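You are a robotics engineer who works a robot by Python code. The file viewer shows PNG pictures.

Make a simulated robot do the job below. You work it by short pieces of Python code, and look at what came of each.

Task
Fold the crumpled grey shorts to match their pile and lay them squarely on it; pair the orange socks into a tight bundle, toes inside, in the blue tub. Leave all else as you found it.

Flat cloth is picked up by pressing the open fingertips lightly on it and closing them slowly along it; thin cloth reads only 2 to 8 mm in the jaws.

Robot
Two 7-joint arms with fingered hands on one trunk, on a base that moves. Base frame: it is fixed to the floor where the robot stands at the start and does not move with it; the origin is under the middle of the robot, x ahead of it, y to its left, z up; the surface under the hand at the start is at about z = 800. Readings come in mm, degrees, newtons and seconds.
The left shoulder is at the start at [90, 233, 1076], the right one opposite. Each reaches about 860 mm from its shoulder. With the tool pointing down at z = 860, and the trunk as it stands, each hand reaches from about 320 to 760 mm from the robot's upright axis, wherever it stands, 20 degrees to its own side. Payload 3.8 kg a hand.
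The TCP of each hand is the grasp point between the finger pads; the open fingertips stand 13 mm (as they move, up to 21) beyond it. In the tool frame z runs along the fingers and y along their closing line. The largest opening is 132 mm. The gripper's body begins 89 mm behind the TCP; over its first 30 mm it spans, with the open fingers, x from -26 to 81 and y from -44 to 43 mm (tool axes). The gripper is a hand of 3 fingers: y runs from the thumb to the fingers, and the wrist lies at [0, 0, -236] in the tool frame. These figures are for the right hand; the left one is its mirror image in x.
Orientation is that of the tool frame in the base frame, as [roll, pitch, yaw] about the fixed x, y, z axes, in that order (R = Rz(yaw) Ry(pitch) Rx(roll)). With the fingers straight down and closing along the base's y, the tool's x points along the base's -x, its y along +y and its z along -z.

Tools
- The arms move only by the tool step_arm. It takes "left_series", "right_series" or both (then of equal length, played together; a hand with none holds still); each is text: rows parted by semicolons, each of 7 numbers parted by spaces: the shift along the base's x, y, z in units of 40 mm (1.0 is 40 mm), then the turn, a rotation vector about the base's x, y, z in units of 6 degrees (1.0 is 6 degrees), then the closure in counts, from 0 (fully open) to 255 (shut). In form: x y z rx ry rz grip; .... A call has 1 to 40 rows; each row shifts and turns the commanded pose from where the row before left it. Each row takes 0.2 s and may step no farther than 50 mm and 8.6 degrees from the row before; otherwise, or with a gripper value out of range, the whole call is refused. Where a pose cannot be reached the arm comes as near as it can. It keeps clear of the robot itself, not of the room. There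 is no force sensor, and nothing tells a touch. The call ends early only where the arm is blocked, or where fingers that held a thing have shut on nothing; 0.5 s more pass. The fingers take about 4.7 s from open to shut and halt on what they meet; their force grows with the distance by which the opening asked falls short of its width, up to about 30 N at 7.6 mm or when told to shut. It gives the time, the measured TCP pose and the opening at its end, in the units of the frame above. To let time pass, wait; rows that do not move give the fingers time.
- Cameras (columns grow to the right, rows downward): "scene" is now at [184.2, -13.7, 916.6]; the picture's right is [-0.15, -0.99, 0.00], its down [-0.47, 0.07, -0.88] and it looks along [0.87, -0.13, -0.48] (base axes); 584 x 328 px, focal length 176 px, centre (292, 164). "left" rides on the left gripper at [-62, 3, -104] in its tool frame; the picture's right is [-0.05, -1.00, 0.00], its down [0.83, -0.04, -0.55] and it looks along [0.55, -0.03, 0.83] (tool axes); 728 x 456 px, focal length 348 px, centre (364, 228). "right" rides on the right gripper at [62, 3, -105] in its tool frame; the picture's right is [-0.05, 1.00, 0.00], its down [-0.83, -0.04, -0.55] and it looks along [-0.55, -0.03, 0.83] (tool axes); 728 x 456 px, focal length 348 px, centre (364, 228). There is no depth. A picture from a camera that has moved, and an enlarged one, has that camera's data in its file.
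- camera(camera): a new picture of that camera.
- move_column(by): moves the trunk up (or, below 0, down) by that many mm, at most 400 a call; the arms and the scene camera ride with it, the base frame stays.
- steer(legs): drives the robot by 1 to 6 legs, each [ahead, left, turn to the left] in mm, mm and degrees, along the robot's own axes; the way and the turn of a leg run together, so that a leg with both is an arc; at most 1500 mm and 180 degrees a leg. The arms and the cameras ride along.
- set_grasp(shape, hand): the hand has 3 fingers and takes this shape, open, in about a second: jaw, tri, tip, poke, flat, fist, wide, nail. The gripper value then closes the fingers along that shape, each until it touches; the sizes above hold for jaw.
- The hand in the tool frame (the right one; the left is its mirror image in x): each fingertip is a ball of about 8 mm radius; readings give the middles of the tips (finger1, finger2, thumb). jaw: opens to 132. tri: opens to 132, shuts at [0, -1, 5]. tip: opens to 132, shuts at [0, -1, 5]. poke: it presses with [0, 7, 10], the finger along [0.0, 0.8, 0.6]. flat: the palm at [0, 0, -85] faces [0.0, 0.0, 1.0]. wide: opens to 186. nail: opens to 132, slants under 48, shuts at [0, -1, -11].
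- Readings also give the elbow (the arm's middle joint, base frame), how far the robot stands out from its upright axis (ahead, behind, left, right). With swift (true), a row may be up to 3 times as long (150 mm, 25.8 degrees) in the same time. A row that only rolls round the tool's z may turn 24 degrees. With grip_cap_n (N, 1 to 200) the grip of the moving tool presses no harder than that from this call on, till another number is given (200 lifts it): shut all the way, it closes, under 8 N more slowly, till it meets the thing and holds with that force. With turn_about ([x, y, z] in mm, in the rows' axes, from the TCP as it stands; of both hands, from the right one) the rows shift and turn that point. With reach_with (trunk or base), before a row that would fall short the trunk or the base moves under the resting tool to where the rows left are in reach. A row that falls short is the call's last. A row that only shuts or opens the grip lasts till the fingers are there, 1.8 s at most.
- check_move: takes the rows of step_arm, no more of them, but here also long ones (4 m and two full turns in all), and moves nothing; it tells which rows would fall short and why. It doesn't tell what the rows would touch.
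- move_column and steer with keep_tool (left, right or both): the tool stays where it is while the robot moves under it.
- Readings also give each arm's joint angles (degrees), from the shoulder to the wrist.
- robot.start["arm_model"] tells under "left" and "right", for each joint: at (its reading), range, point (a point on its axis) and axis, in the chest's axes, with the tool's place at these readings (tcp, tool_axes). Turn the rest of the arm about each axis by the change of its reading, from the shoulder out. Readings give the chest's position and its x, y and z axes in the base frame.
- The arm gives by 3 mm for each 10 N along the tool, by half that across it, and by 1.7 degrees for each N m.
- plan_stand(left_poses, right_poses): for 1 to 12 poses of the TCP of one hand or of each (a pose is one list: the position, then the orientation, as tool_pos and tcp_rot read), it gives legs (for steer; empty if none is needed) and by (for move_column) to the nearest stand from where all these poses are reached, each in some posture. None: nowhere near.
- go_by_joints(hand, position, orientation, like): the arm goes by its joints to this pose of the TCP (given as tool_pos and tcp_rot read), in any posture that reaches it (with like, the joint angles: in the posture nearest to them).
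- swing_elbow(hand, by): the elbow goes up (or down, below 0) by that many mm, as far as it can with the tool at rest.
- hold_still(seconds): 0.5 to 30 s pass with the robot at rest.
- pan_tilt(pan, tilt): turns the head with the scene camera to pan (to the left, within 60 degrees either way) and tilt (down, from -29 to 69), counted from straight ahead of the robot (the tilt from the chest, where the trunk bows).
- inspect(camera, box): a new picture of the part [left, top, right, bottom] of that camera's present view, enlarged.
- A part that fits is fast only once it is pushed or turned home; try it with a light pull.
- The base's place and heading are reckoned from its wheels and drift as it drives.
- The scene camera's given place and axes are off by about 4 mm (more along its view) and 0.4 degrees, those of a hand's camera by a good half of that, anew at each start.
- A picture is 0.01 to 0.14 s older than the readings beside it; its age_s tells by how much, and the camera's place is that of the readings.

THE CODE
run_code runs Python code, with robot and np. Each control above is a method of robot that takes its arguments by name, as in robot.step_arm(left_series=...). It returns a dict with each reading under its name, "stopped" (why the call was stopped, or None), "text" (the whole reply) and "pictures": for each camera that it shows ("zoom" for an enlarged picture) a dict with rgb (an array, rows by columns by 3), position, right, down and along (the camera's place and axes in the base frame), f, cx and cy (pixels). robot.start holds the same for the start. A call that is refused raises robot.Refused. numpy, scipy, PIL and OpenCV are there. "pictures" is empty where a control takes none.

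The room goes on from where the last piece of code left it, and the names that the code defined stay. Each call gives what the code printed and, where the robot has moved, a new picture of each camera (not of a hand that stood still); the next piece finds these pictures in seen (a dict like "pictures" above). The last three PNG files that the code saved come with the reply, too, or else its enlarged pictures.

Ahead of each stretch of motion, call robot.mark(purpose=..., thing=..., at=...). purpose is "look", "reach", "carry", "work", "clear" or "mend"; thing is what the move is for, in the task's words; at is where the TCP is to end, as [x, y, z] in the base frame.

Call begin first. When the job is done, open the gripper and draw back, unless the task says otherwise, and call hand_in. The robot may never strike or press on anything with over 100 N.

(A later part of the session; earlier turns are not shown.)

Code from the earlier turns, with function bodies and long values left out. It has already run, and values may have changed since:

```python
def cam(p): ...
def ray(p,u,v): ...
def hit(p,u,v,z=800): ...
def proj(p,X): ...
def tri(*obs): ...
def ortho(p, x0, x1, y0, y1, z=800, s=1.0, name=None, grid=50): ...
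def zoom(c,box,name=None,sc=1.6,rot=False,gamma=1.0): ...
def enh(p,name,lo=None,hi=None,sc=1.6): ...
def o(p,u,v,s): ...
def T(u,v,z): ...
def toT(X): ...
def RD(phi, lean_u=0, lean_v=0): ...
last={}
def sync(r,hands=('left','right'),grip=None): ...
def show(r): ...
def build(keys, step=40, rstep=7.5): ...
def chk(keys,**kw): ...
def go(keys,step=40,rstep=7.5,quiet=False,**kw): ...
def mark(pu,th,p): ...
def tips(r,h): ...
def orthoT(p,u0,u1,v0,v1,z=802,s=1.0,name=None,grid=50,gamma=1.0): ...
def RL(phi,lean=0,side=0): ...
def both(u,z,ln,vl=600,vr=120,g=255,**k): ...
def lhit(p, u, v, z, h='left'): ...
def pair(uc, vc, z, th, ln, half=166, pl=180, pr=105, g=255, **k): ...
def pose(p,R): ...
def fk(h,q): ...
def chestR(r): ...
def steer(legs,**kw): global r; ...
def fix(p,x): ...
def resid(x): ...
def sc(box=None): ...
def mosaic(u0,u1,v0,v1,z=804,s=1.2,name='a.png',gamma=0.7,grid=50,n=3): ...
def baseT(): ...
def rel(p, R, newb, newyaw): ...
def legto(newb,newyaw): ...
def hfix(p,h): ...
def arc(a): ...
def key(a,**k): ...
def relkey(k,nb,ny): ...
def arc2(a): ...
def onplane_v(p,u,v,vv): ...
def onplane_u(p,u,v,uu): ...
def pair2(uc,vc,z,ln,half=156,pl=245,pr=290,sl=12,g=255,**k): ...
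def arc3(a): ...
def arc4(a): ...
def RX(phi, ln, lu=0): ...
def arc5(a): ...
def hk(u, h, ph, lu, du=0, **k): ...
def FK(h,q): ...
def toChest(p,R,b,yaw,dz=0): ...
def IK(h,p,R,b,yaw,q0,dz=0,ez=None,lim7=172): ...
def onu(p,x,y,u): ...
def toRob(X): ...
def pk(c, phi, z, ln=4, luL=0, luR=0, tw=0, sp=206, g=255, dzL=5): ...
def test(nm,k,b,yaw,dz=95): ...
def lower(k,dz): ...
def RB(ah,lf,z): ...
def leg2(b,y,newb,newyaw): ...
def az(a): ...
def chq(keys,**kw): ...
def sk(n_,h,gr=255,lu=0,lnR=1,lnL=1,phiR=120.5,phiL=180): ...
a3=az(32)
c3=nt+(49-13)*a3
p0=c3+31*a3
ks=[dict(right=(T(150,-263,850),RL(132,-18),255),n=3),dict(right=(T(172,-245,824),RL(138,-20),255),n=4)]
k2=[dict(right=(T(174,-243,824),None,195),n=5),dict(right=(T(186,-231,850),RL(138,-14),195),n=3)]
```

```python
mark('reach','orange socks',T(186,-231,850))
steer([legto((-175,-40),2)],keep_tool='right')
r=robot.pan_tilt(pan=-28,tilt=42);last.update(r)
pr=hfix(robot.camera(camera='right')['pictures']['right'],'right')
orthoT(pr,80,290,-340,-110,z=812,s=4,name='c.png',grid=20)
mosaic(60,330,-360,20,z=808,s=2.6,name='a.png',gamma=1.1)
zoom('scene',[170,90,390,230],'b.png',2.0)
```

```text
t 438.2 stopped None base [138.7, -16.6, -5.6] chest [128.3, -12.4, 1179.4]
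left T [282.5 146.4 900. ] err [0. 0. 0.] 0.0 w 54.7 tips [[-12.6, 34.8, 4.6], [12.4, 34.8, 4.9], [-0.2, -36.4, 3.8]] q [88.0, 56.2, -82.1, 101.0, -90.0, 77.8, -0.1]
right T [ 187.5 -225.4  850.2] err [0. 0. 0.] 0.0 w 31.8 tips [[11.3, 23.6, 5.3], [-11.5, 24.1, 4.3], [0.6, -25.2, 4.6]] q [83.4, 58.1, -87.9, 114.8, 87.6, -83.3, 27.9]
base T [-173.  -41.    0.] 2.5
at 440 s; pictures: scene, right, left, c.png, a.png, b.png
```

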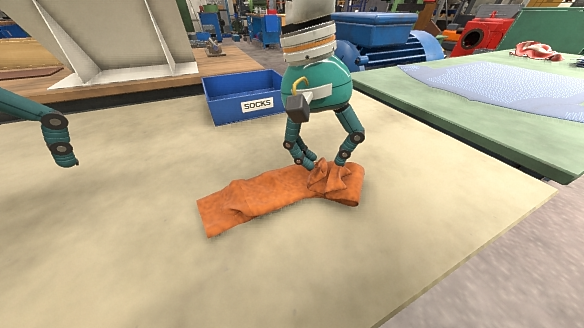

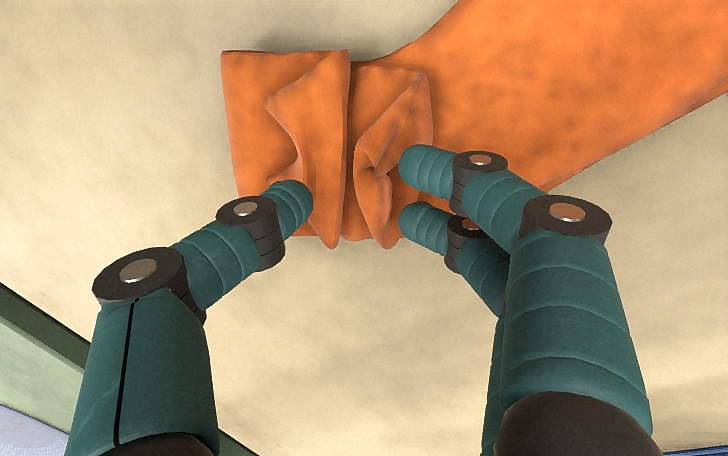

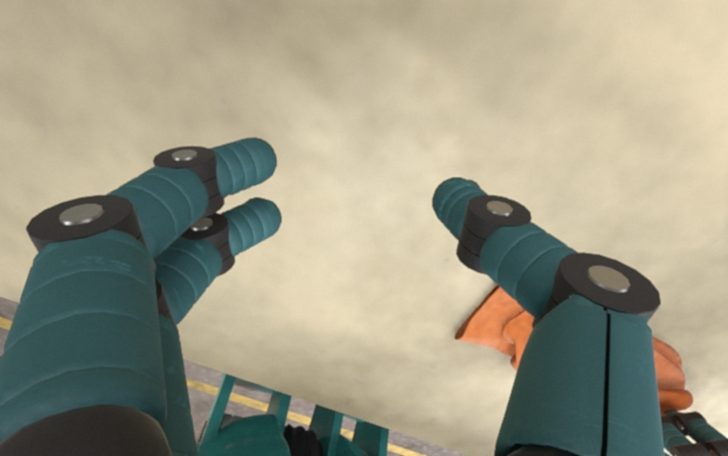

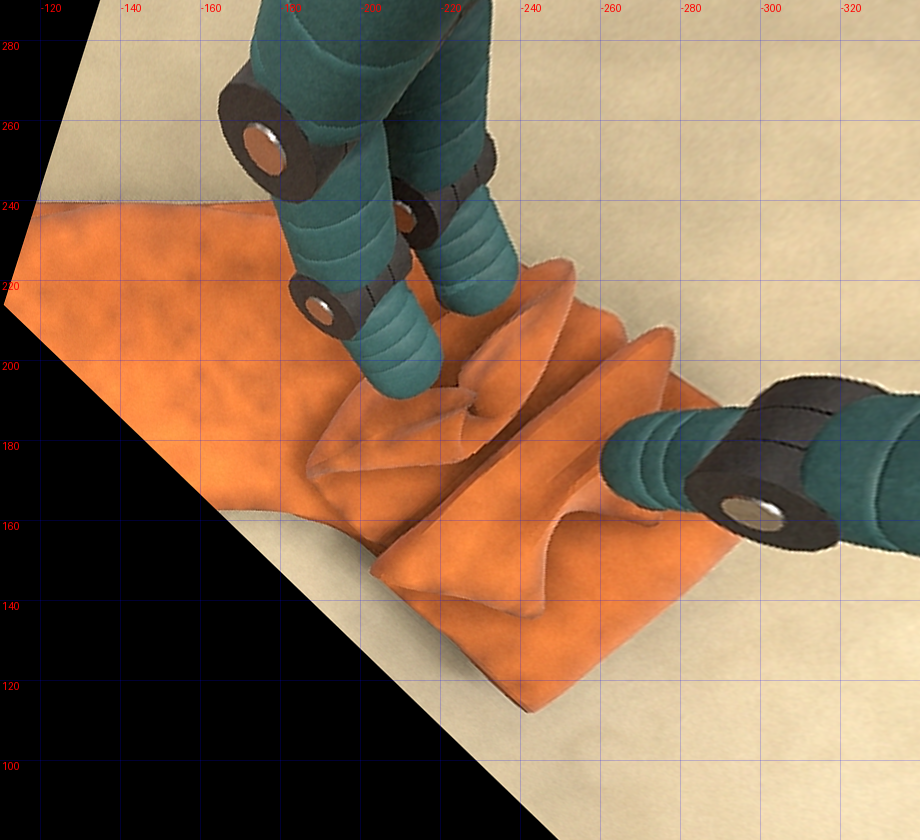

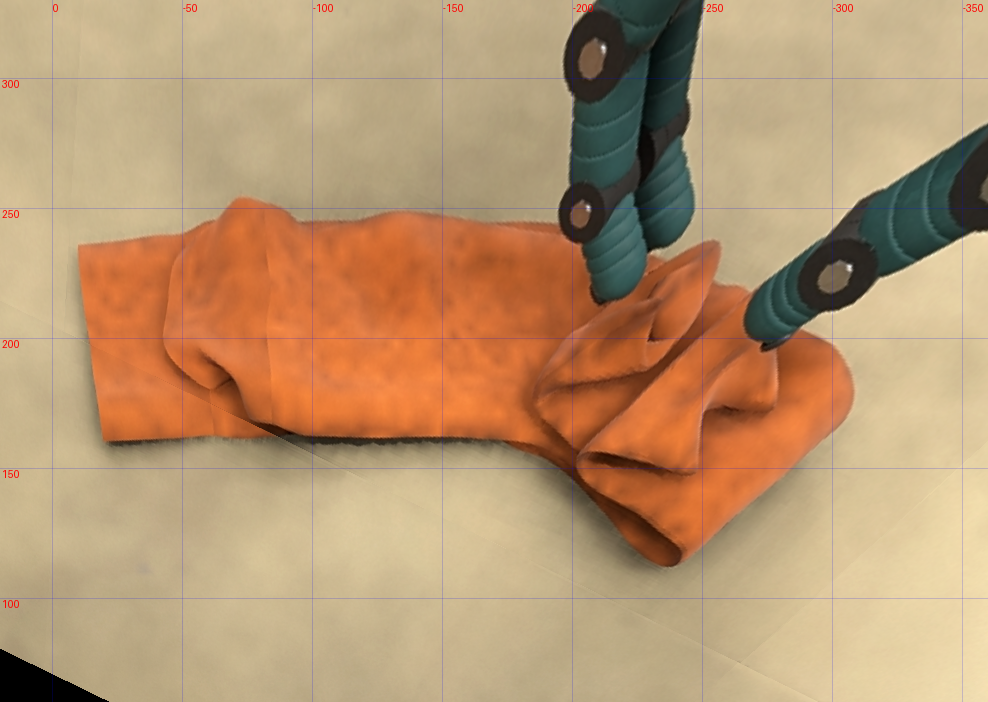

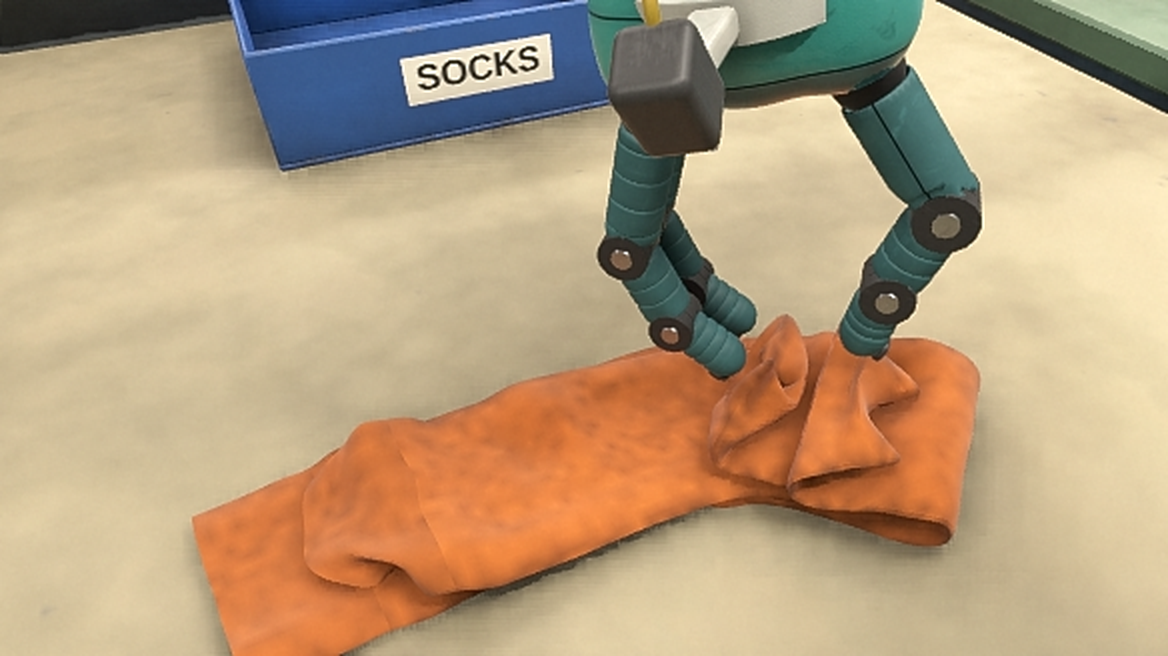

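```python
f0=np.array([140.,-275]);d=az(49)
ks=[dict(right=(T(*(f0+14*d),850),RL(139,10),172),n=5),dict(right=(T(*(f0+11*d),826),RL(139,14),172),n=3),dict(right=(T(*(f0+11*d),812.5),None,172),n=2)]
k2=[dict(right=(T(*(f0+28*d),812.5),RL(139,24),255),n=10,ramp=True),dict(right=(None,None,255),n=2)]
k3=[dict(right=(T(*(f0+38*d),835),RL(143,8),255),n=3),dict(right=(T(180,-231,848),RL(152,-15),255),n=4),dict(right=(T(196,-208,829),RL(164,-38),255),n=4)]
if chq(ks+k2+k3):
    mark('reach','orange socks',T(*(f0+11*d),812));r=go(ks)
    zoom('scene',[260,110,410,230],'a.png',2.0)
    mark('work','orange socks',T(*(f0+28*d),812));r=go(k2)
    zoom('scene',[260,110,410,230],'b.png',2.0)
```

```text
33 ['every row is in reach']
t 442.0 stopped None base [138.7, -16.6, -5.6] chest [127.8, -12.3, 1179.5]
left T [282.2 146.2 899.6] err [-0.3 -0.1 -0.4] 0.0 w 54.7 tips [[-12.6, 34.8, 4.6], [12.4, 34.8, 4.9], [-0.2, -36.4, 3.8]] q [87.9, 56.1, -82.1, 100.8, -90.0, 77.7, -0.2]
right T [ 147.4 -267.3  816.5] err [ 0.1 -0.6  4. ] 0.6 w 43.5 tips [[11.9, 30.7, 5.1], [-11.8, 29.7, 5.1], [0.7, -29.0, 3.3]] q [64.7, 83.0, -87.1, 136.9, 57.1, -53.3, 31.3]
t 444.7 stopped None base [138.8, -16.6, -5.6] chest [128.5, -12.4, 1179.3]
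left T [282.6 146.3 900. ] err [ 0.1 -0.1  0. ] 0.0 w 54.7 tips [[-12.6, 34.8, 4.6], [12.4, 34.8, 4.9], [-0.2, -36.4, 3.8]] q [88.0, 56.2, -82.1, 101.0, -90.0, 77.8, -0.1]
right T [ 158.7 -253.7  813.8] err [0.4 0.1 1.3] 0.3 w 11.8 tips [[12.0, 11.0, 3.8], [-11.9, 11.4, 3.1], [0.3, -8.0, 1.4]] q [58.0, 85.4, -85.2, 137.3, 45.4, -42.2, 35.4]
at 445 s; pictures: scene, right, a.png, b.png
```

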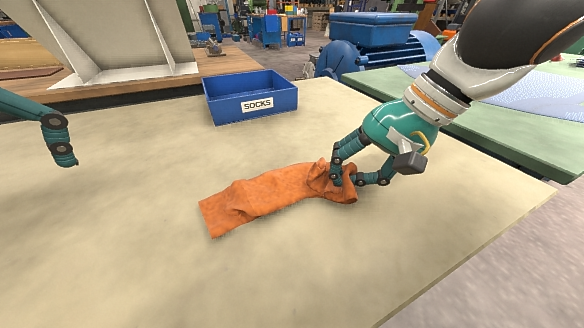

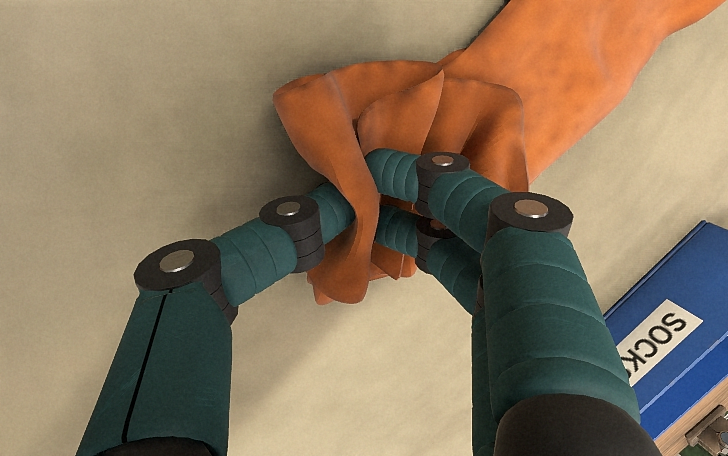

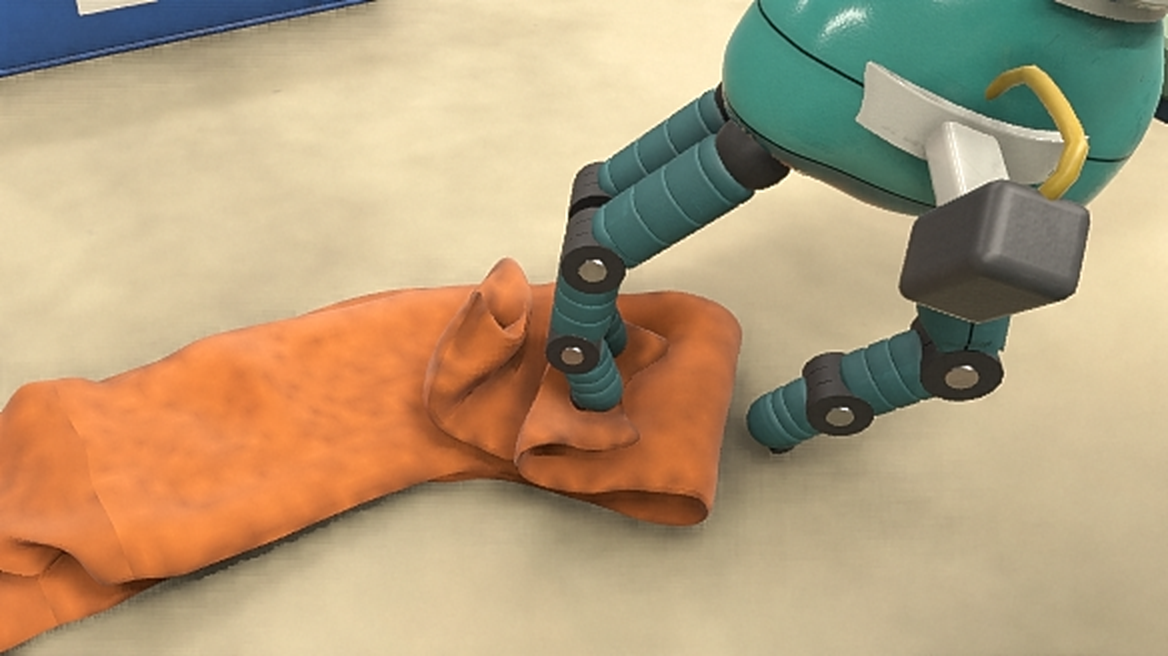

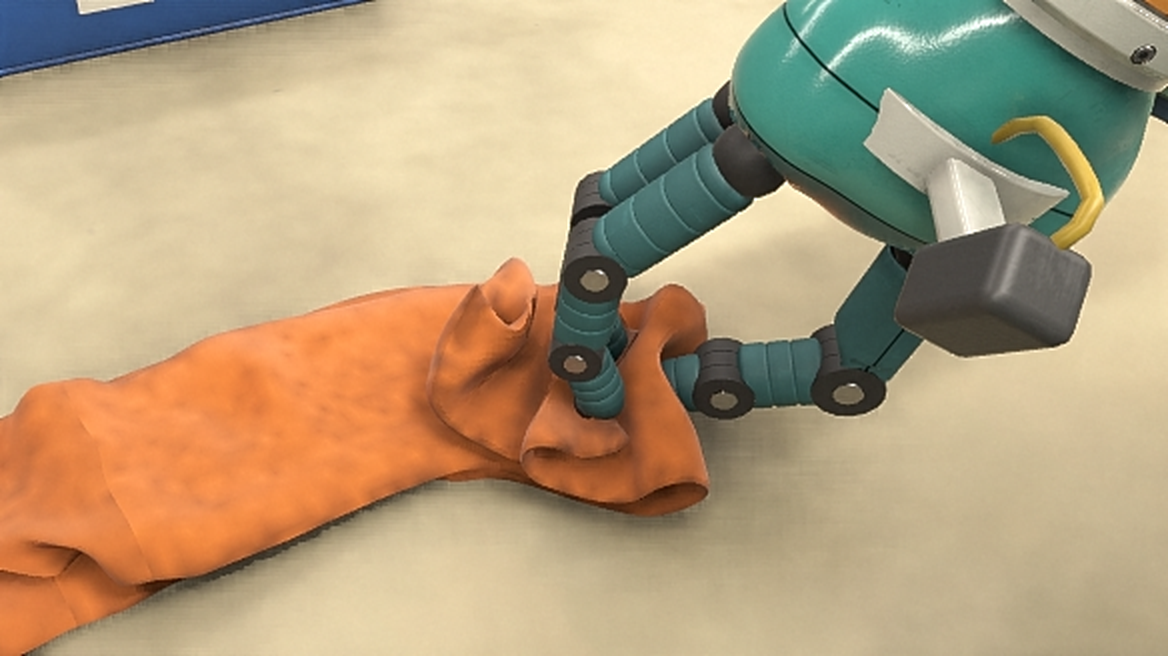

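```python
mark('work','orange socks',T(196,-208,829));r=go(k3)
zoom('scene',[230,110,390,230],'b.png',2.0)
mosaic(100,300,-320,20,z=808,s=3,name='a.png',gamma=1.1)
```

```text
t 447.9 stopped None base [138.8, -16.6, -5.6] chest [128.5, -12.8, 1179.3]
left T [282.8 145.9 900.2] err [ 0.2 -0.5  0.2] 0.1 w 54.7 tips [[-12.6, 34.8, 4.6], [12.4, 34.8, 4.9], [-0.2, -36.4, 3.8]] q [88.0, 56.2, -82.1, 101.0, -90.0, 77.8, -0.1]
right T [ 196.7 -207.8  830.1] err [0.8 0.1 1.1] 0.2 w 11.0 tips [[11.8, 9.2, 3.1], [-11.6, 9.9, 2.4], [0.3, -8.0, 1.4]] q [88.0, 34.4, -97.5, 96.5, 88.3, -101.4, 10.0]
at 448 s; pictures: scene, right, b.png, a.png
```

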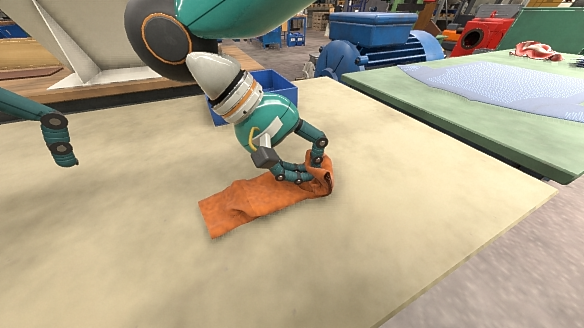

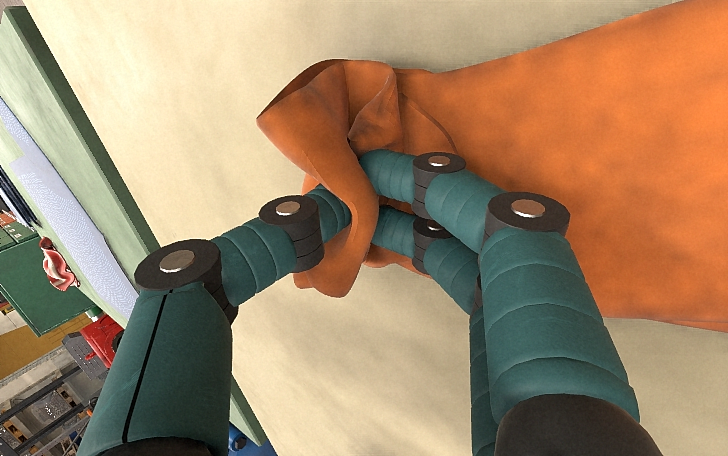

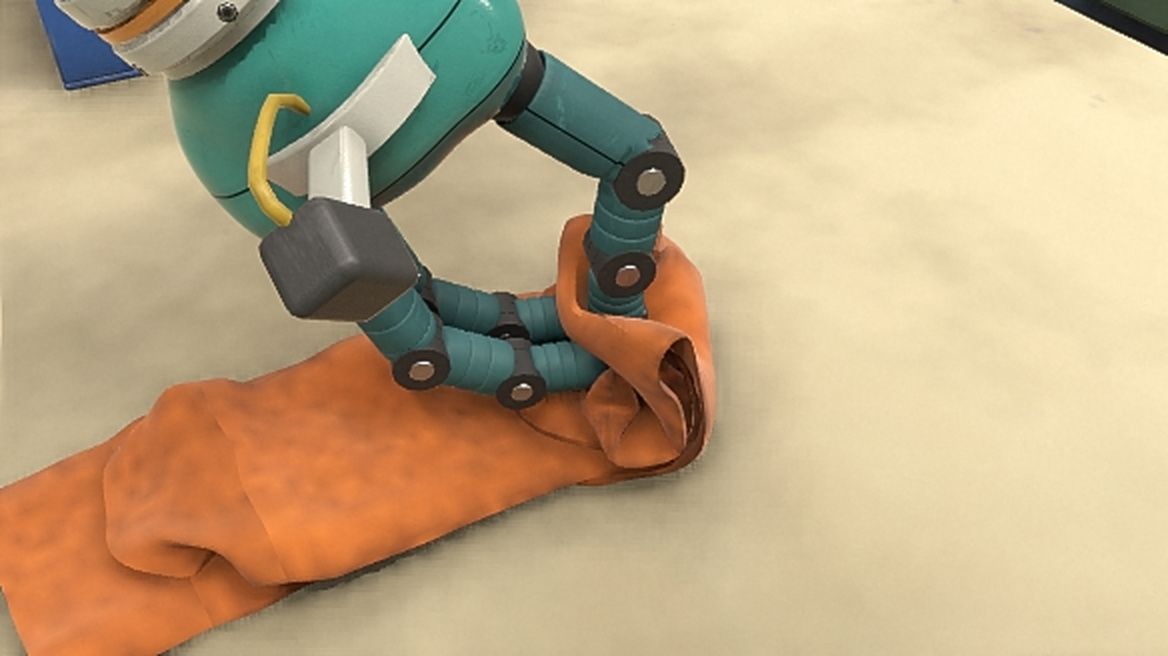

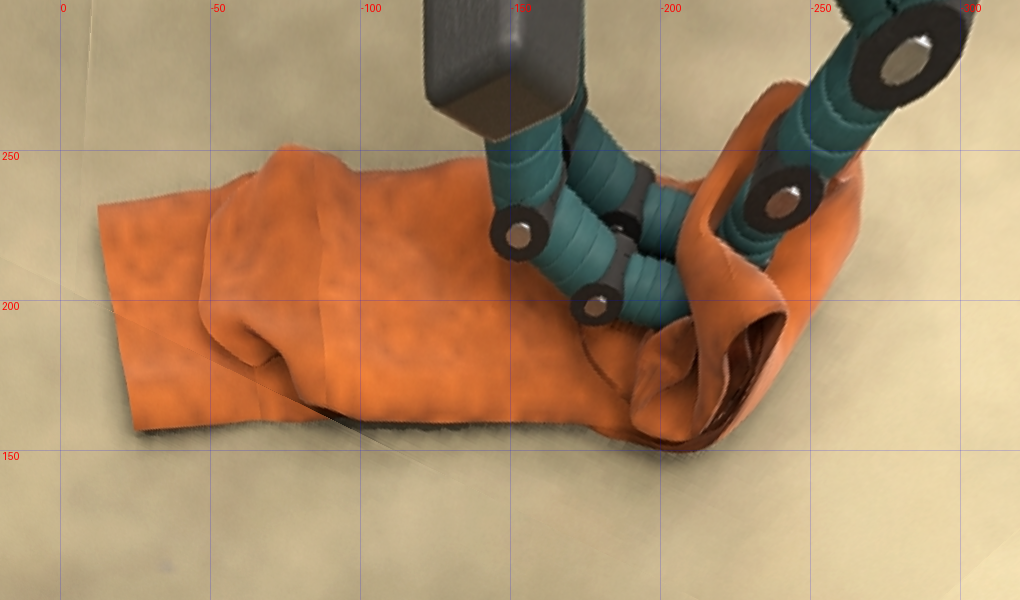

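```python
ks=[dict(right=(T(199,-198,838),RL(169,-40),255),n=2),dict(right=(T(202,-178,830),RL(176,-44),255),n=4)]
k2=[dict(right=(T(202,-176,832),None,200),n=5),dict(right=(T(203,-150,848),RL(176,-36),200),n=4),dict(right=(T(203,-148,868),RL(176,-20),180),n=3)]
if chq(ks+k2):
    mark('work','orange socks',T(202,-178,830));r=go(ks)
    zoom('scene',[230,110,390,230],'b.png',2.0)
```

```text
18 ['every row is in reach']
t 449.6 stopped None base [138.8, -16.6, -5.6] chest [128.8, -12.5, 1179.2]
left T [282.5 146.4 899.4] err [ 0.   0.  -0.6] 0.0 w 54.7 tips [[-12.6, 34.8, 4.6], [12.4, 34.8, 4.9], [-0.2, -36.4, 3.8]] q [88.0, 56.2, -82.1, 101.0, -90.0, 77.8, -0.1]
right T [ 202.  -178.1  830.3] err [-0.  -0.1  0.3] 0.2 w 10.9 tips [[11.8, 9.2, 3.1], [-11.6, 9.9, 2.4], [0.3, -8.0, 1.4]] q [95.7, 23.5, -107.5, 92.3, 91.1, -99.1, 4.8]
at 450 s; pictures: scene, right, b.png
```

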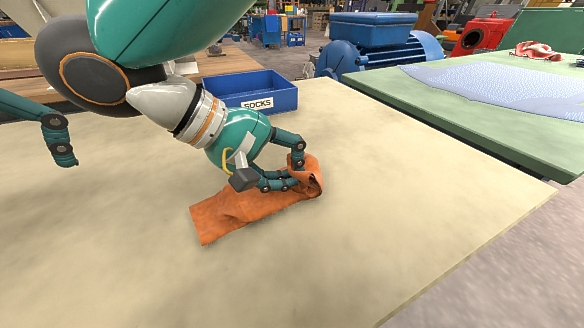

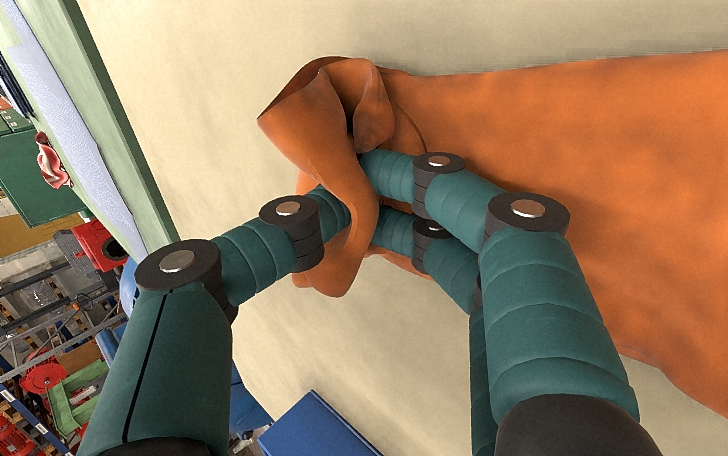

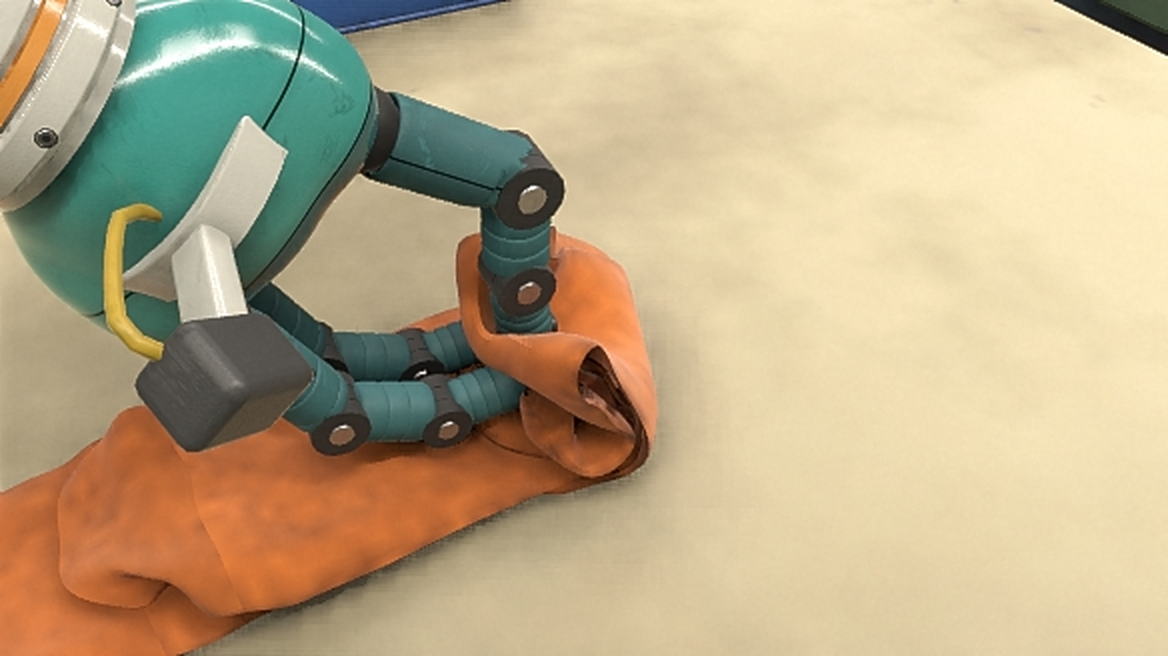

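```python
def byThumb(P,R,g):
    w=132*(1-g/255);return (P-R.apply([0,-(w/2+9),4]),R,g)
def byFing(P,R,g):
    w=132*(1-g/255);return (P-R.apply([0,(w/2+8),5]),R,g)
ks=[dict(right=byThumb(T(201,-184,837),RL(176,-34),222),n=3,ramp=True),dict(right=byThumb(T(201,-181,837),RL(176,-14),178),n=5,ramp=True),dict(right=byThumb(T(201,-174,823),RL(176,-4),178),n=3)]
if chq(ks):
    mark('work','orange socks',ks[-1]['right'][0]);r=go(ks)
    zoom('scene',[230,110,390,230],'b.png',2.0)
```

```text
11 ['every row is in reach']
t 452.9 stopped None base [138.8, -16.6, -5.6] chest [128.6, -12.5, 1179.3]
left T [282.7 146.4 899.9] err [ 0.2  0.  -0.1] 0.0 w 54.7 tips [[-12.6, 34.8, 4.6], [12.4, 34.8, 4.9], [-0.2, -36.4, 3.8]] q [88.0, 56.2, -82.1, 101.0, -90.0, 77.8, -0.1]
right T [ 203.5 -145.5  824.6] err [ 0.4 -0.6 -0.4] 0.1 w 40.2 tips [[12.1, 28.3, 4.8], [-11.9, 28.1, 5.5], [0.0, -28.9, 2.9]] q [89.7, 48.3, -96.6, 113.7, 80.4, -70.0, 2.2]
at 453 s; pictures: scene, right, b.png
```

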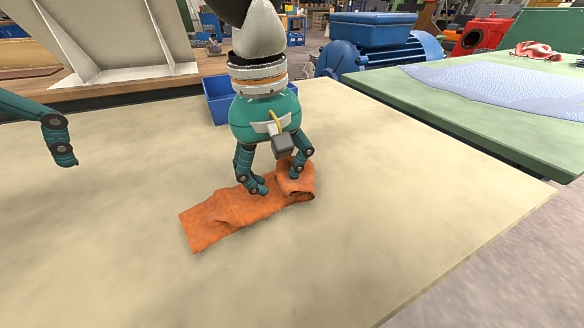

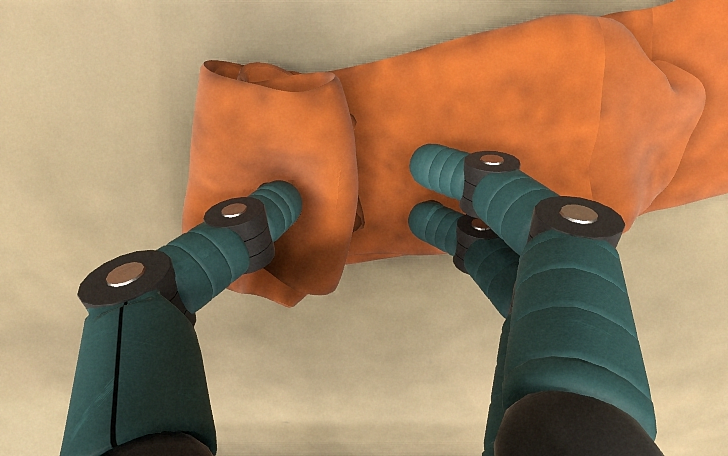

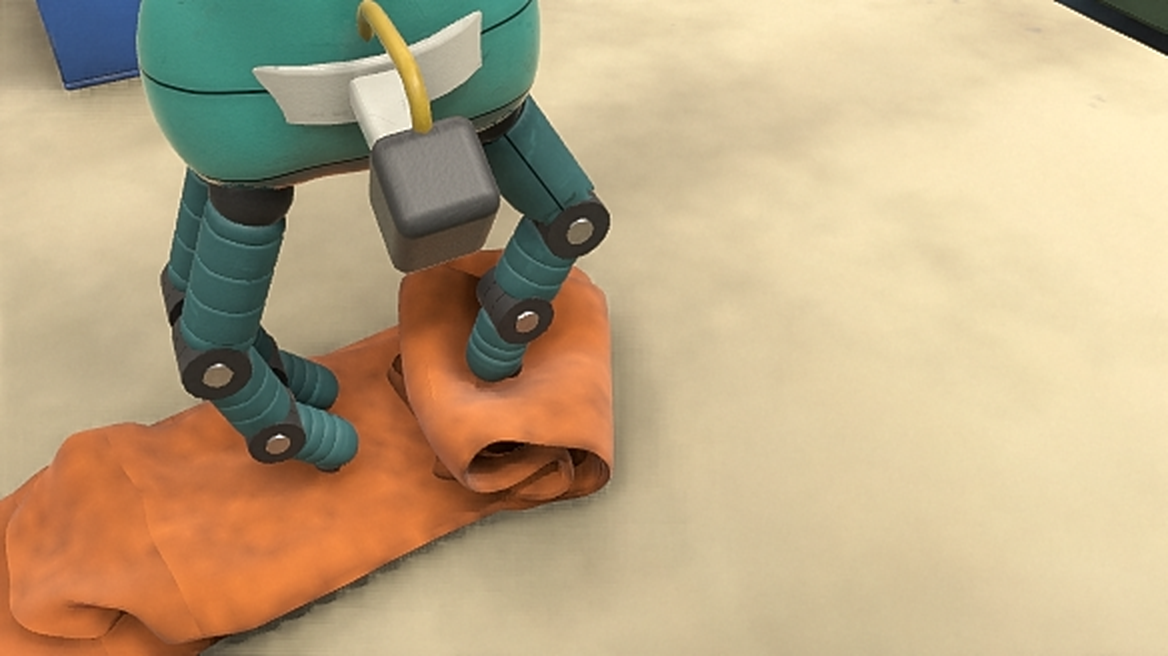

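```python
pr=hfix(robot.camera(camera='right')['pictures']['right'],'right')
print('rear',[toT(hit(pr,x,y,812)).round()[:2] for x,y in[(203,62),(190,150),(183,232)]],'front',[toT(hit(pr,x,y,820)).round()[:2] for x,y in[(335,75),(357,160),(340,288)]])
mark('reach','orange socks',T(200,-200,860))
r=go([dict(right=(T(203,-146,852),RL(176,-2),178),n=3),dict(right=(T(200,-198,862),RL(170,14),160),n=4)])
pr=hfix(robot.camera(camera='right')['pictures']['right'],'right')
orthoT(pr,130,280,-260,-40,z=815,s=4,name='c.png',grid=20)
mosaic(100,300,-280,60,z=804,s=3,name='a.png',gamma=1.1)
zoom('scene',[170,130,370,260],'b.png',2.0)
```

```text
rear [array([ 153., -188.]), array([ 181., -204.]), array([ 217., -222.])] front [array([ 160., -145.]), array([ 187., -142.]), array([ 245., -157.])]
t 455.4 stopped None base [138.8, -16.6, -5.6] chest [128.8, -12.4, 1179.3]
left T [282.8 146.5 899.9] err [ 0.3  0.1 -0.1] 0.0 w 54.7 tips [[-12.6, 34.8, 4.6], [12.4, 34.8, 4.9], [-0.2, -36.4, 3.8]] q [88.0, 56.2, -82.1, 101.0, -90.0, 77.8, -0.1]
right T [ 200.2 -198.6  862.7] err [ 0.1 -0.6  0.7] 0.5 w 48.2 tips [[11.8, 31.2, 5.1], [-11.8, 31.9, 5.6], [0.3, -34.3, 3.7]] q [83.1, 72.6, -90.9, 125.6, 81.8, -54.3, -6.3]
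at 455 s; pictures: scene, right, c.png, a.png, b.png
```

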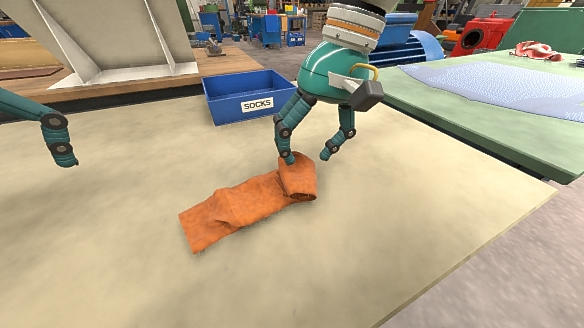

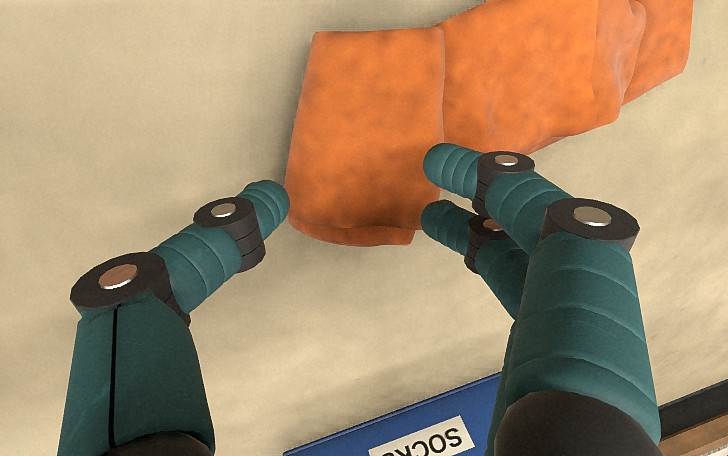

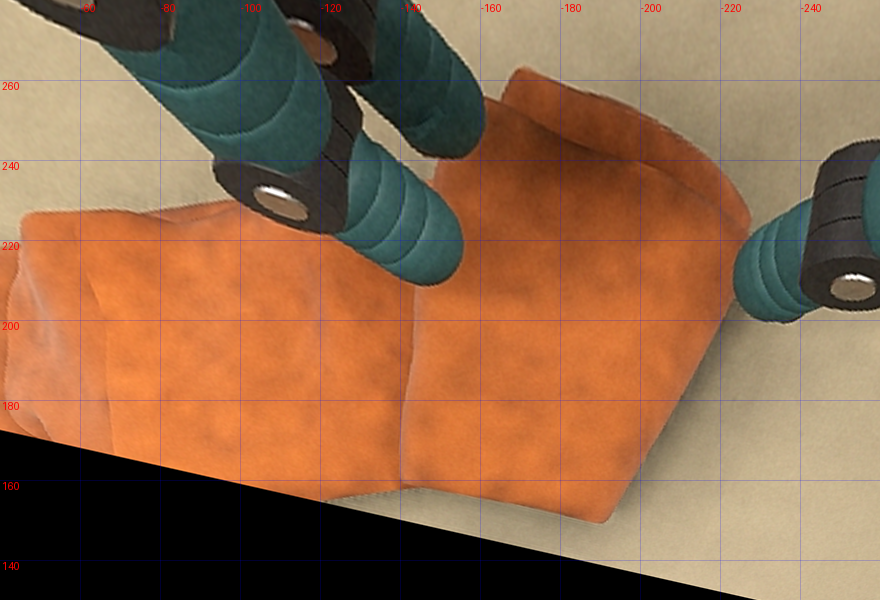

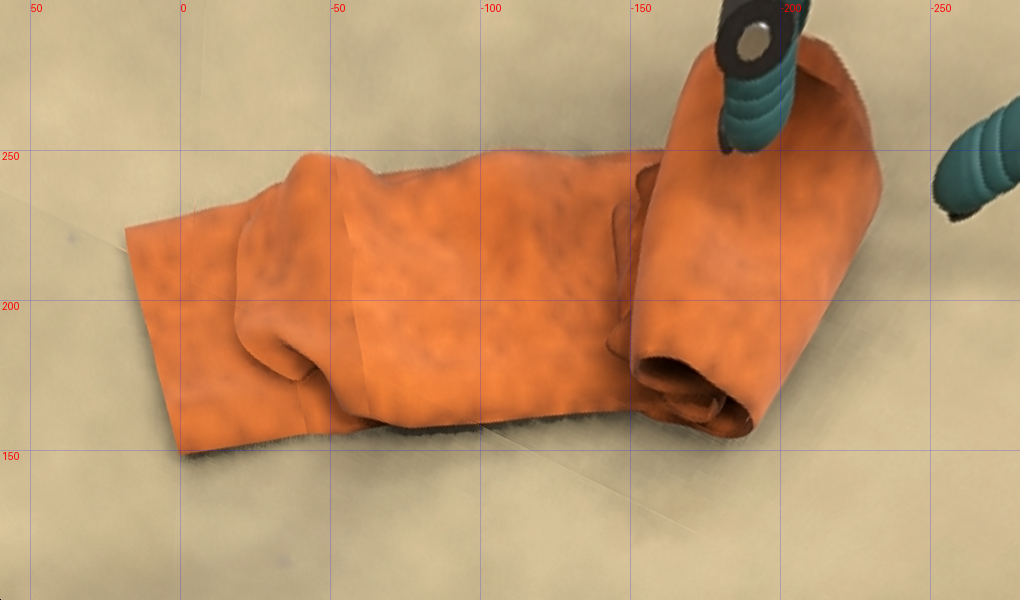

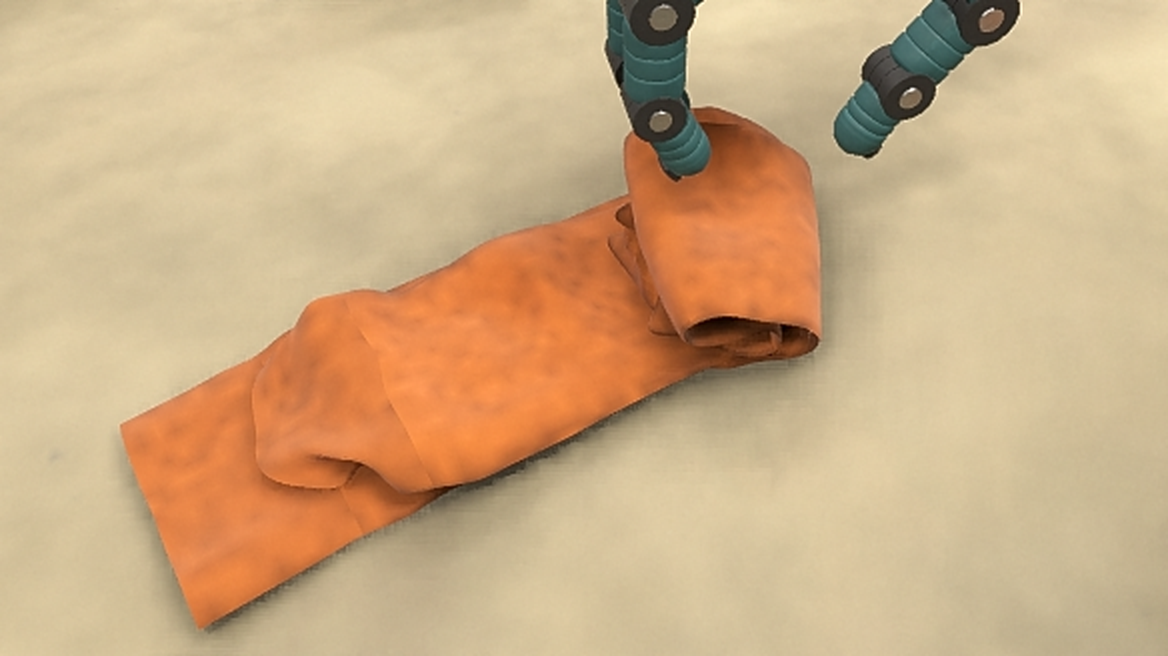

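```python
f0=np.array([193.,-212]);d=az(76)
ks=[dict(right=(T(*(f0+14*d),835),RL(166,16),166),n=2),dict(right=(T(*(f0+14*d),814),None,166),n=3)]
k2=[dict(right=(T(*(f0+31*d),814),RL(166,26),255),n=10,ramp=True),dict(right=(None,None,255),n=2)]
k3=[dict(right=(T(201,-170,838),RL(170,10),255),n=3),dict(right=(T(201,-140,856),RL(178,-18),255),n=4),dict(right=(T(200,-108,838),RL(188,-44),255),n=5)]
if chq(ks+k2+k3):
    mark('reach','orange socks',T(*(f0+14*d),814));r=go(ks)
    mark('work','orange socks',T(*(f0+31*d),814));r=go(k2)
    zoom('scene',[230,110,390,230],'b.png',2.0)
```

```text
29 ['every row is in reach']
t 456.9 stopped None base [138.7, -16.6, -5.6] chest [127.8, -12.4, 1179.6]
left T [282.3 146.4 899.6] err [-0.2  0.1 -0.4] 0.0 w 54.7 tips [[-12.6, 34.8, 4.6], [12.4, 34.8, 4.9], [-0.2, -36.4, 3.8]] q [87.8, 56.1, -82.2, 100.8, -90.0, 77.7, -0.2]
right T [ 196.5 -199.3  818.1] err [ 0.  -0.9  4.1] 0.4 w 46.4 tips [[11.8, 31.2, 5.1], [-11.8, 31.9, 5.6], [0.4, -30.8, 4.3]] q [77.6, 70.7, -93.7, 123.9, 73.0, -48.1, -0.1]
t 459.4 stopped None base [138.8, -16.6, -5.6] chest [128.2, -12.5, 1179.5]
left T [282.6 146.3 900.1] err [ 0.1 -0.1  0.1] 0.0 w 54.7 tips [[-12.6, 34.8, 4.6], [12.4, 34.8, 4.9], [-0.2, -36.4, 3.8]] q [87.9, 56.1, -82.1, 100.9, -90.0, 77.8, -0.1]
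right T [ 200.4 -182.6  817.3] err [-0.2 -0.6  3.3] 0.2 w 16.3 tips [[12.0, 14.8, 4.1], [-12.1, 13.8, 4.0], [-0.4, -9.2, -0.2]] q [72.9, 73.1, -92.1, 123.3, 73.3, -36.7, -4.6]
at 459 s; pictures: scene, right, b.png
```

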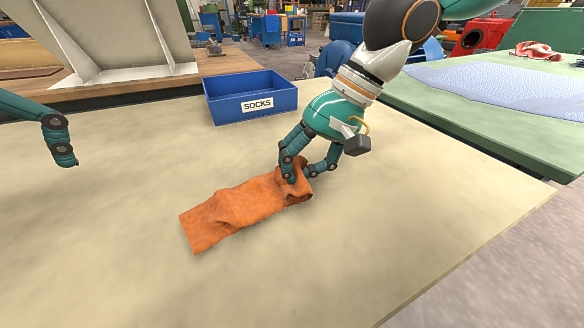

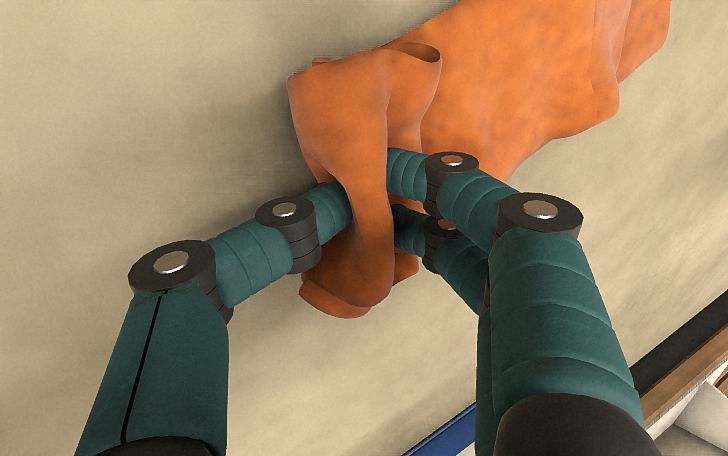

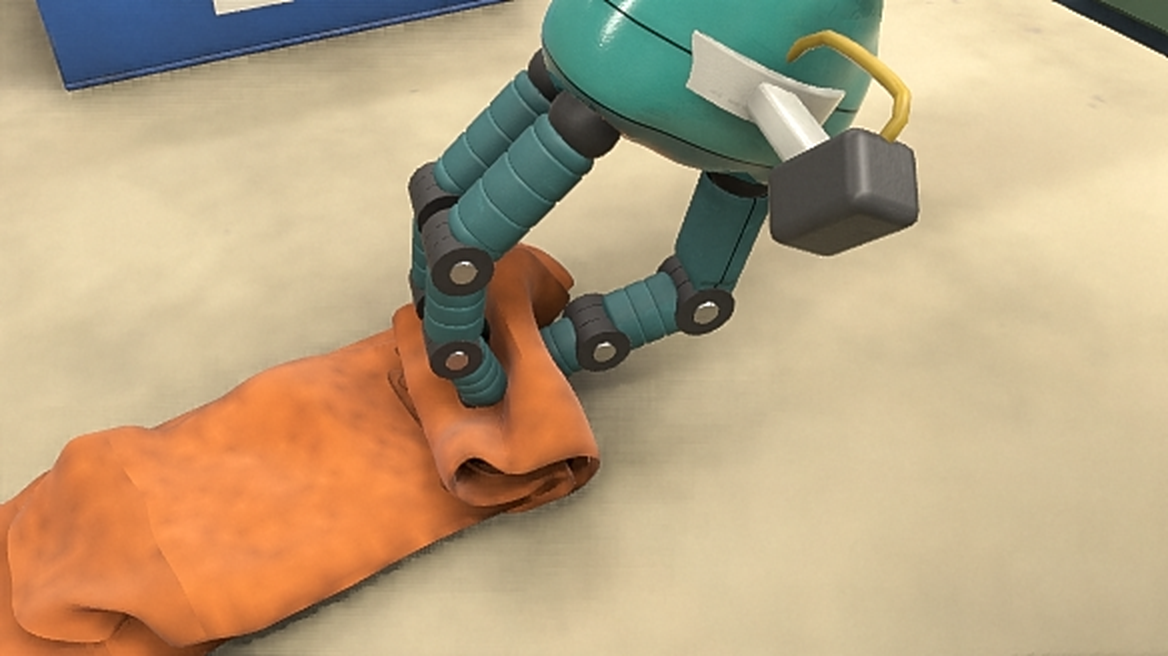

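```python
k3=[dict(right=(T(201,-175,836),RL(170,4),255),n=3),dict(right=(T(201,-152,850),RL(177,-28),255),n=5),dict(right=(T(200,-132,842),RL(183,-44),255),n=3),dict(right=(T(200,-108,832),RL(187,-47),255),n=4)]
if chq(k3):
    mark('work','orange socks',T(200,-108,832));r=go(k3)
    zoom('scene',[170,120,350,250],'b.png',2.0)
```

```text
15 ['every row is in reach']
t 462.8 stopped None base [138.8, -16.6, -5.6] chest [128.7, -12.4, 1179.3]
left T [282.9 146.4 900. ] err [0.4 0.  0. ] 0.0 w 54.7 tips [[-12.6, 34.8, 4.6], [12.4, 34.8, 4.9], [-0.2, -36.4, 3.8]] q [88.0, 56.2, -82.1, 101.0, -90.0, 77.8, -0.1]
right T [ 198.9 -108.4  831.9] err [-1.2 -0.2 -0.1] 0.2 w 13.4 tips [[11.0, 10.3, 3.7], [-11.9, 10.9, 3.7], [-0.3, -10.3, 1.6]] q [99.8, 9.2, -109.9, 84.3, 92.3, -100.4, 0.1]
at 463 s; pictures: scene, right, b.png
```

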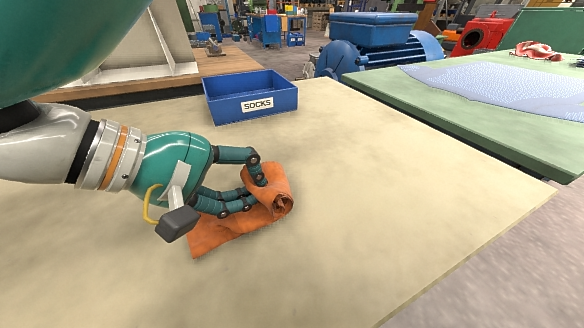

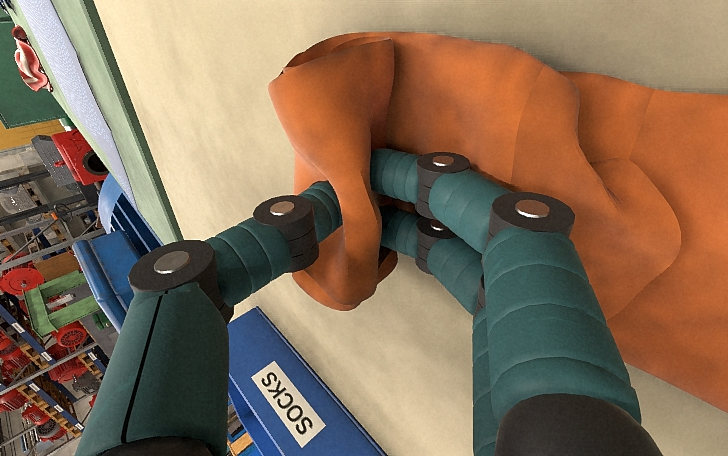

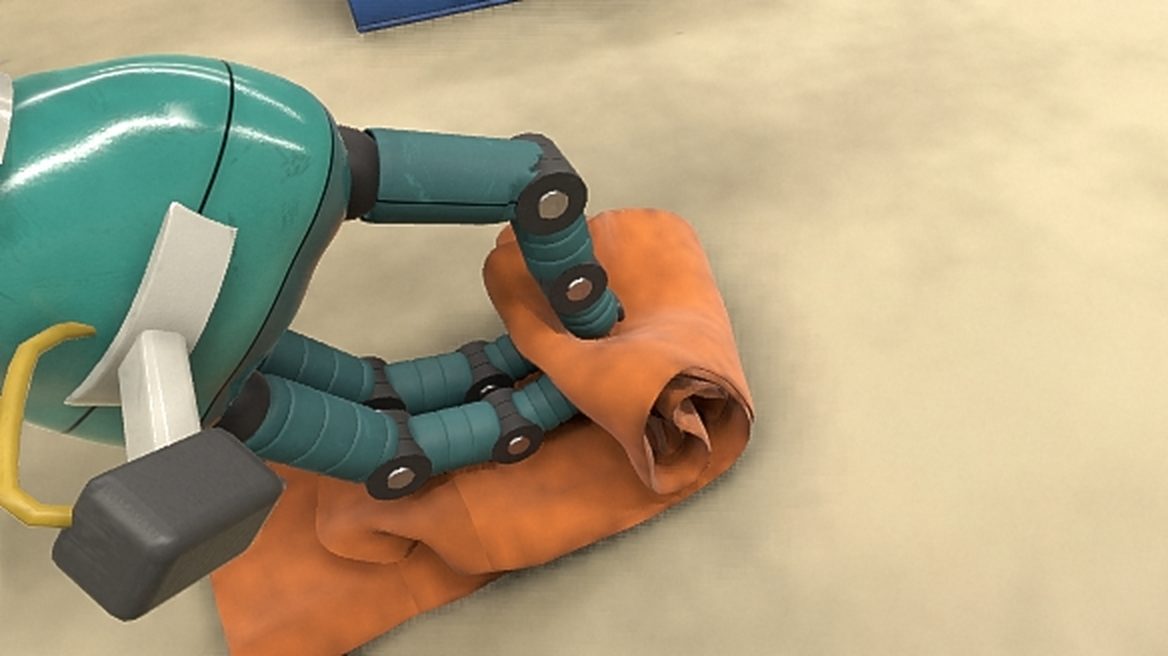

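```python
ks=[dict(right=byThumb(T(200,-115,841),RL(187,-36),218),n=3,ramp=True),dict(right=byThumb(T(200,-112,841),RL(187,-13),178),n=5,ramp=True),dict(right=byThumb(T(199,-103,827),RL(187,-2),178),n=3)]
k2=[dict(right=(T(196,-75,862),RL(187,0),178),n=3),dict(right=(T(199,-130,872),RL(184,16),150),n=4)]
if chq(ks+k2):
    mark('work','orange socks',ks[-1]['right'][0]);r=go(ks)
    zoom('scene',[170,120,350,250],'c.png',2.0)
    mark('reach','orange socks',T(199,-130,872));r=go(k2)
    pr=hfix(robot.camera(camera='right')['pictures']['right'],'right')
    orthoT(pr,130,280,-190,40,z=818,s=4,name='a.png',grid=20)
    zoom('scene',[170,120,350,250],'b.png',2.0)
```

```text
18 ['every row is in reach']
t 465.4 stopped None base [138.8, -16.6, -5.6] chest [128.8, -12.8, 1179.1]
left T [282.8 146.2 900.1] err [ 0.3 -0.2  0.1] 0.0 w 54.7 tips [[-12.6, 34.8, 4.6], [12.4, 34.8, 4.9], [-0.2, -36.4, 3.8]] q [88.1, 56.3, -82.0, 101.1, -90.0, 77.8, -0.1]
right T [194.9 -75.3 831. ] err [-0.8 -1.   1. ] 0.4 w 40.2 tips [[12.5, 28.3, 5.4], [-12.0, 27.6, 6.0], [-0.6, -29.0, 4.1]] q [93.7, 38.2, -96.7, 110.0, 82.1, -68.9, -2.1]
t 467.3 stopped None base [138.8, -16.6, -5.6] chest [128.8, -12.5, 1179.2]
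left T [282.8 146.4 900. ] err [0.3 0.  0. ] 0.1 w 54.7 tips [[-12.6, 34.8, 4.6], [12.4, 34.8, 4.9], [-0.2, -36.4, 3.8]] q [88.0, 56.2, -82.1, 101.0, -90.0, 77.8, -0.1]
right T [ 197.9 -131.   872.5] err [-1.2 -0.9  0.5] 0.3 w 53.4 tips [[11.6, 34.9, 4.7], [-12.3, 35.7, 4.8], [0.0, -35.8, 4.3]] q [87.4, 62.6, -90.9, 121.6, 86.7, -54.5, -15.4]
at 467 s; pictures: scene, right, c.png, a.png, b.png
```

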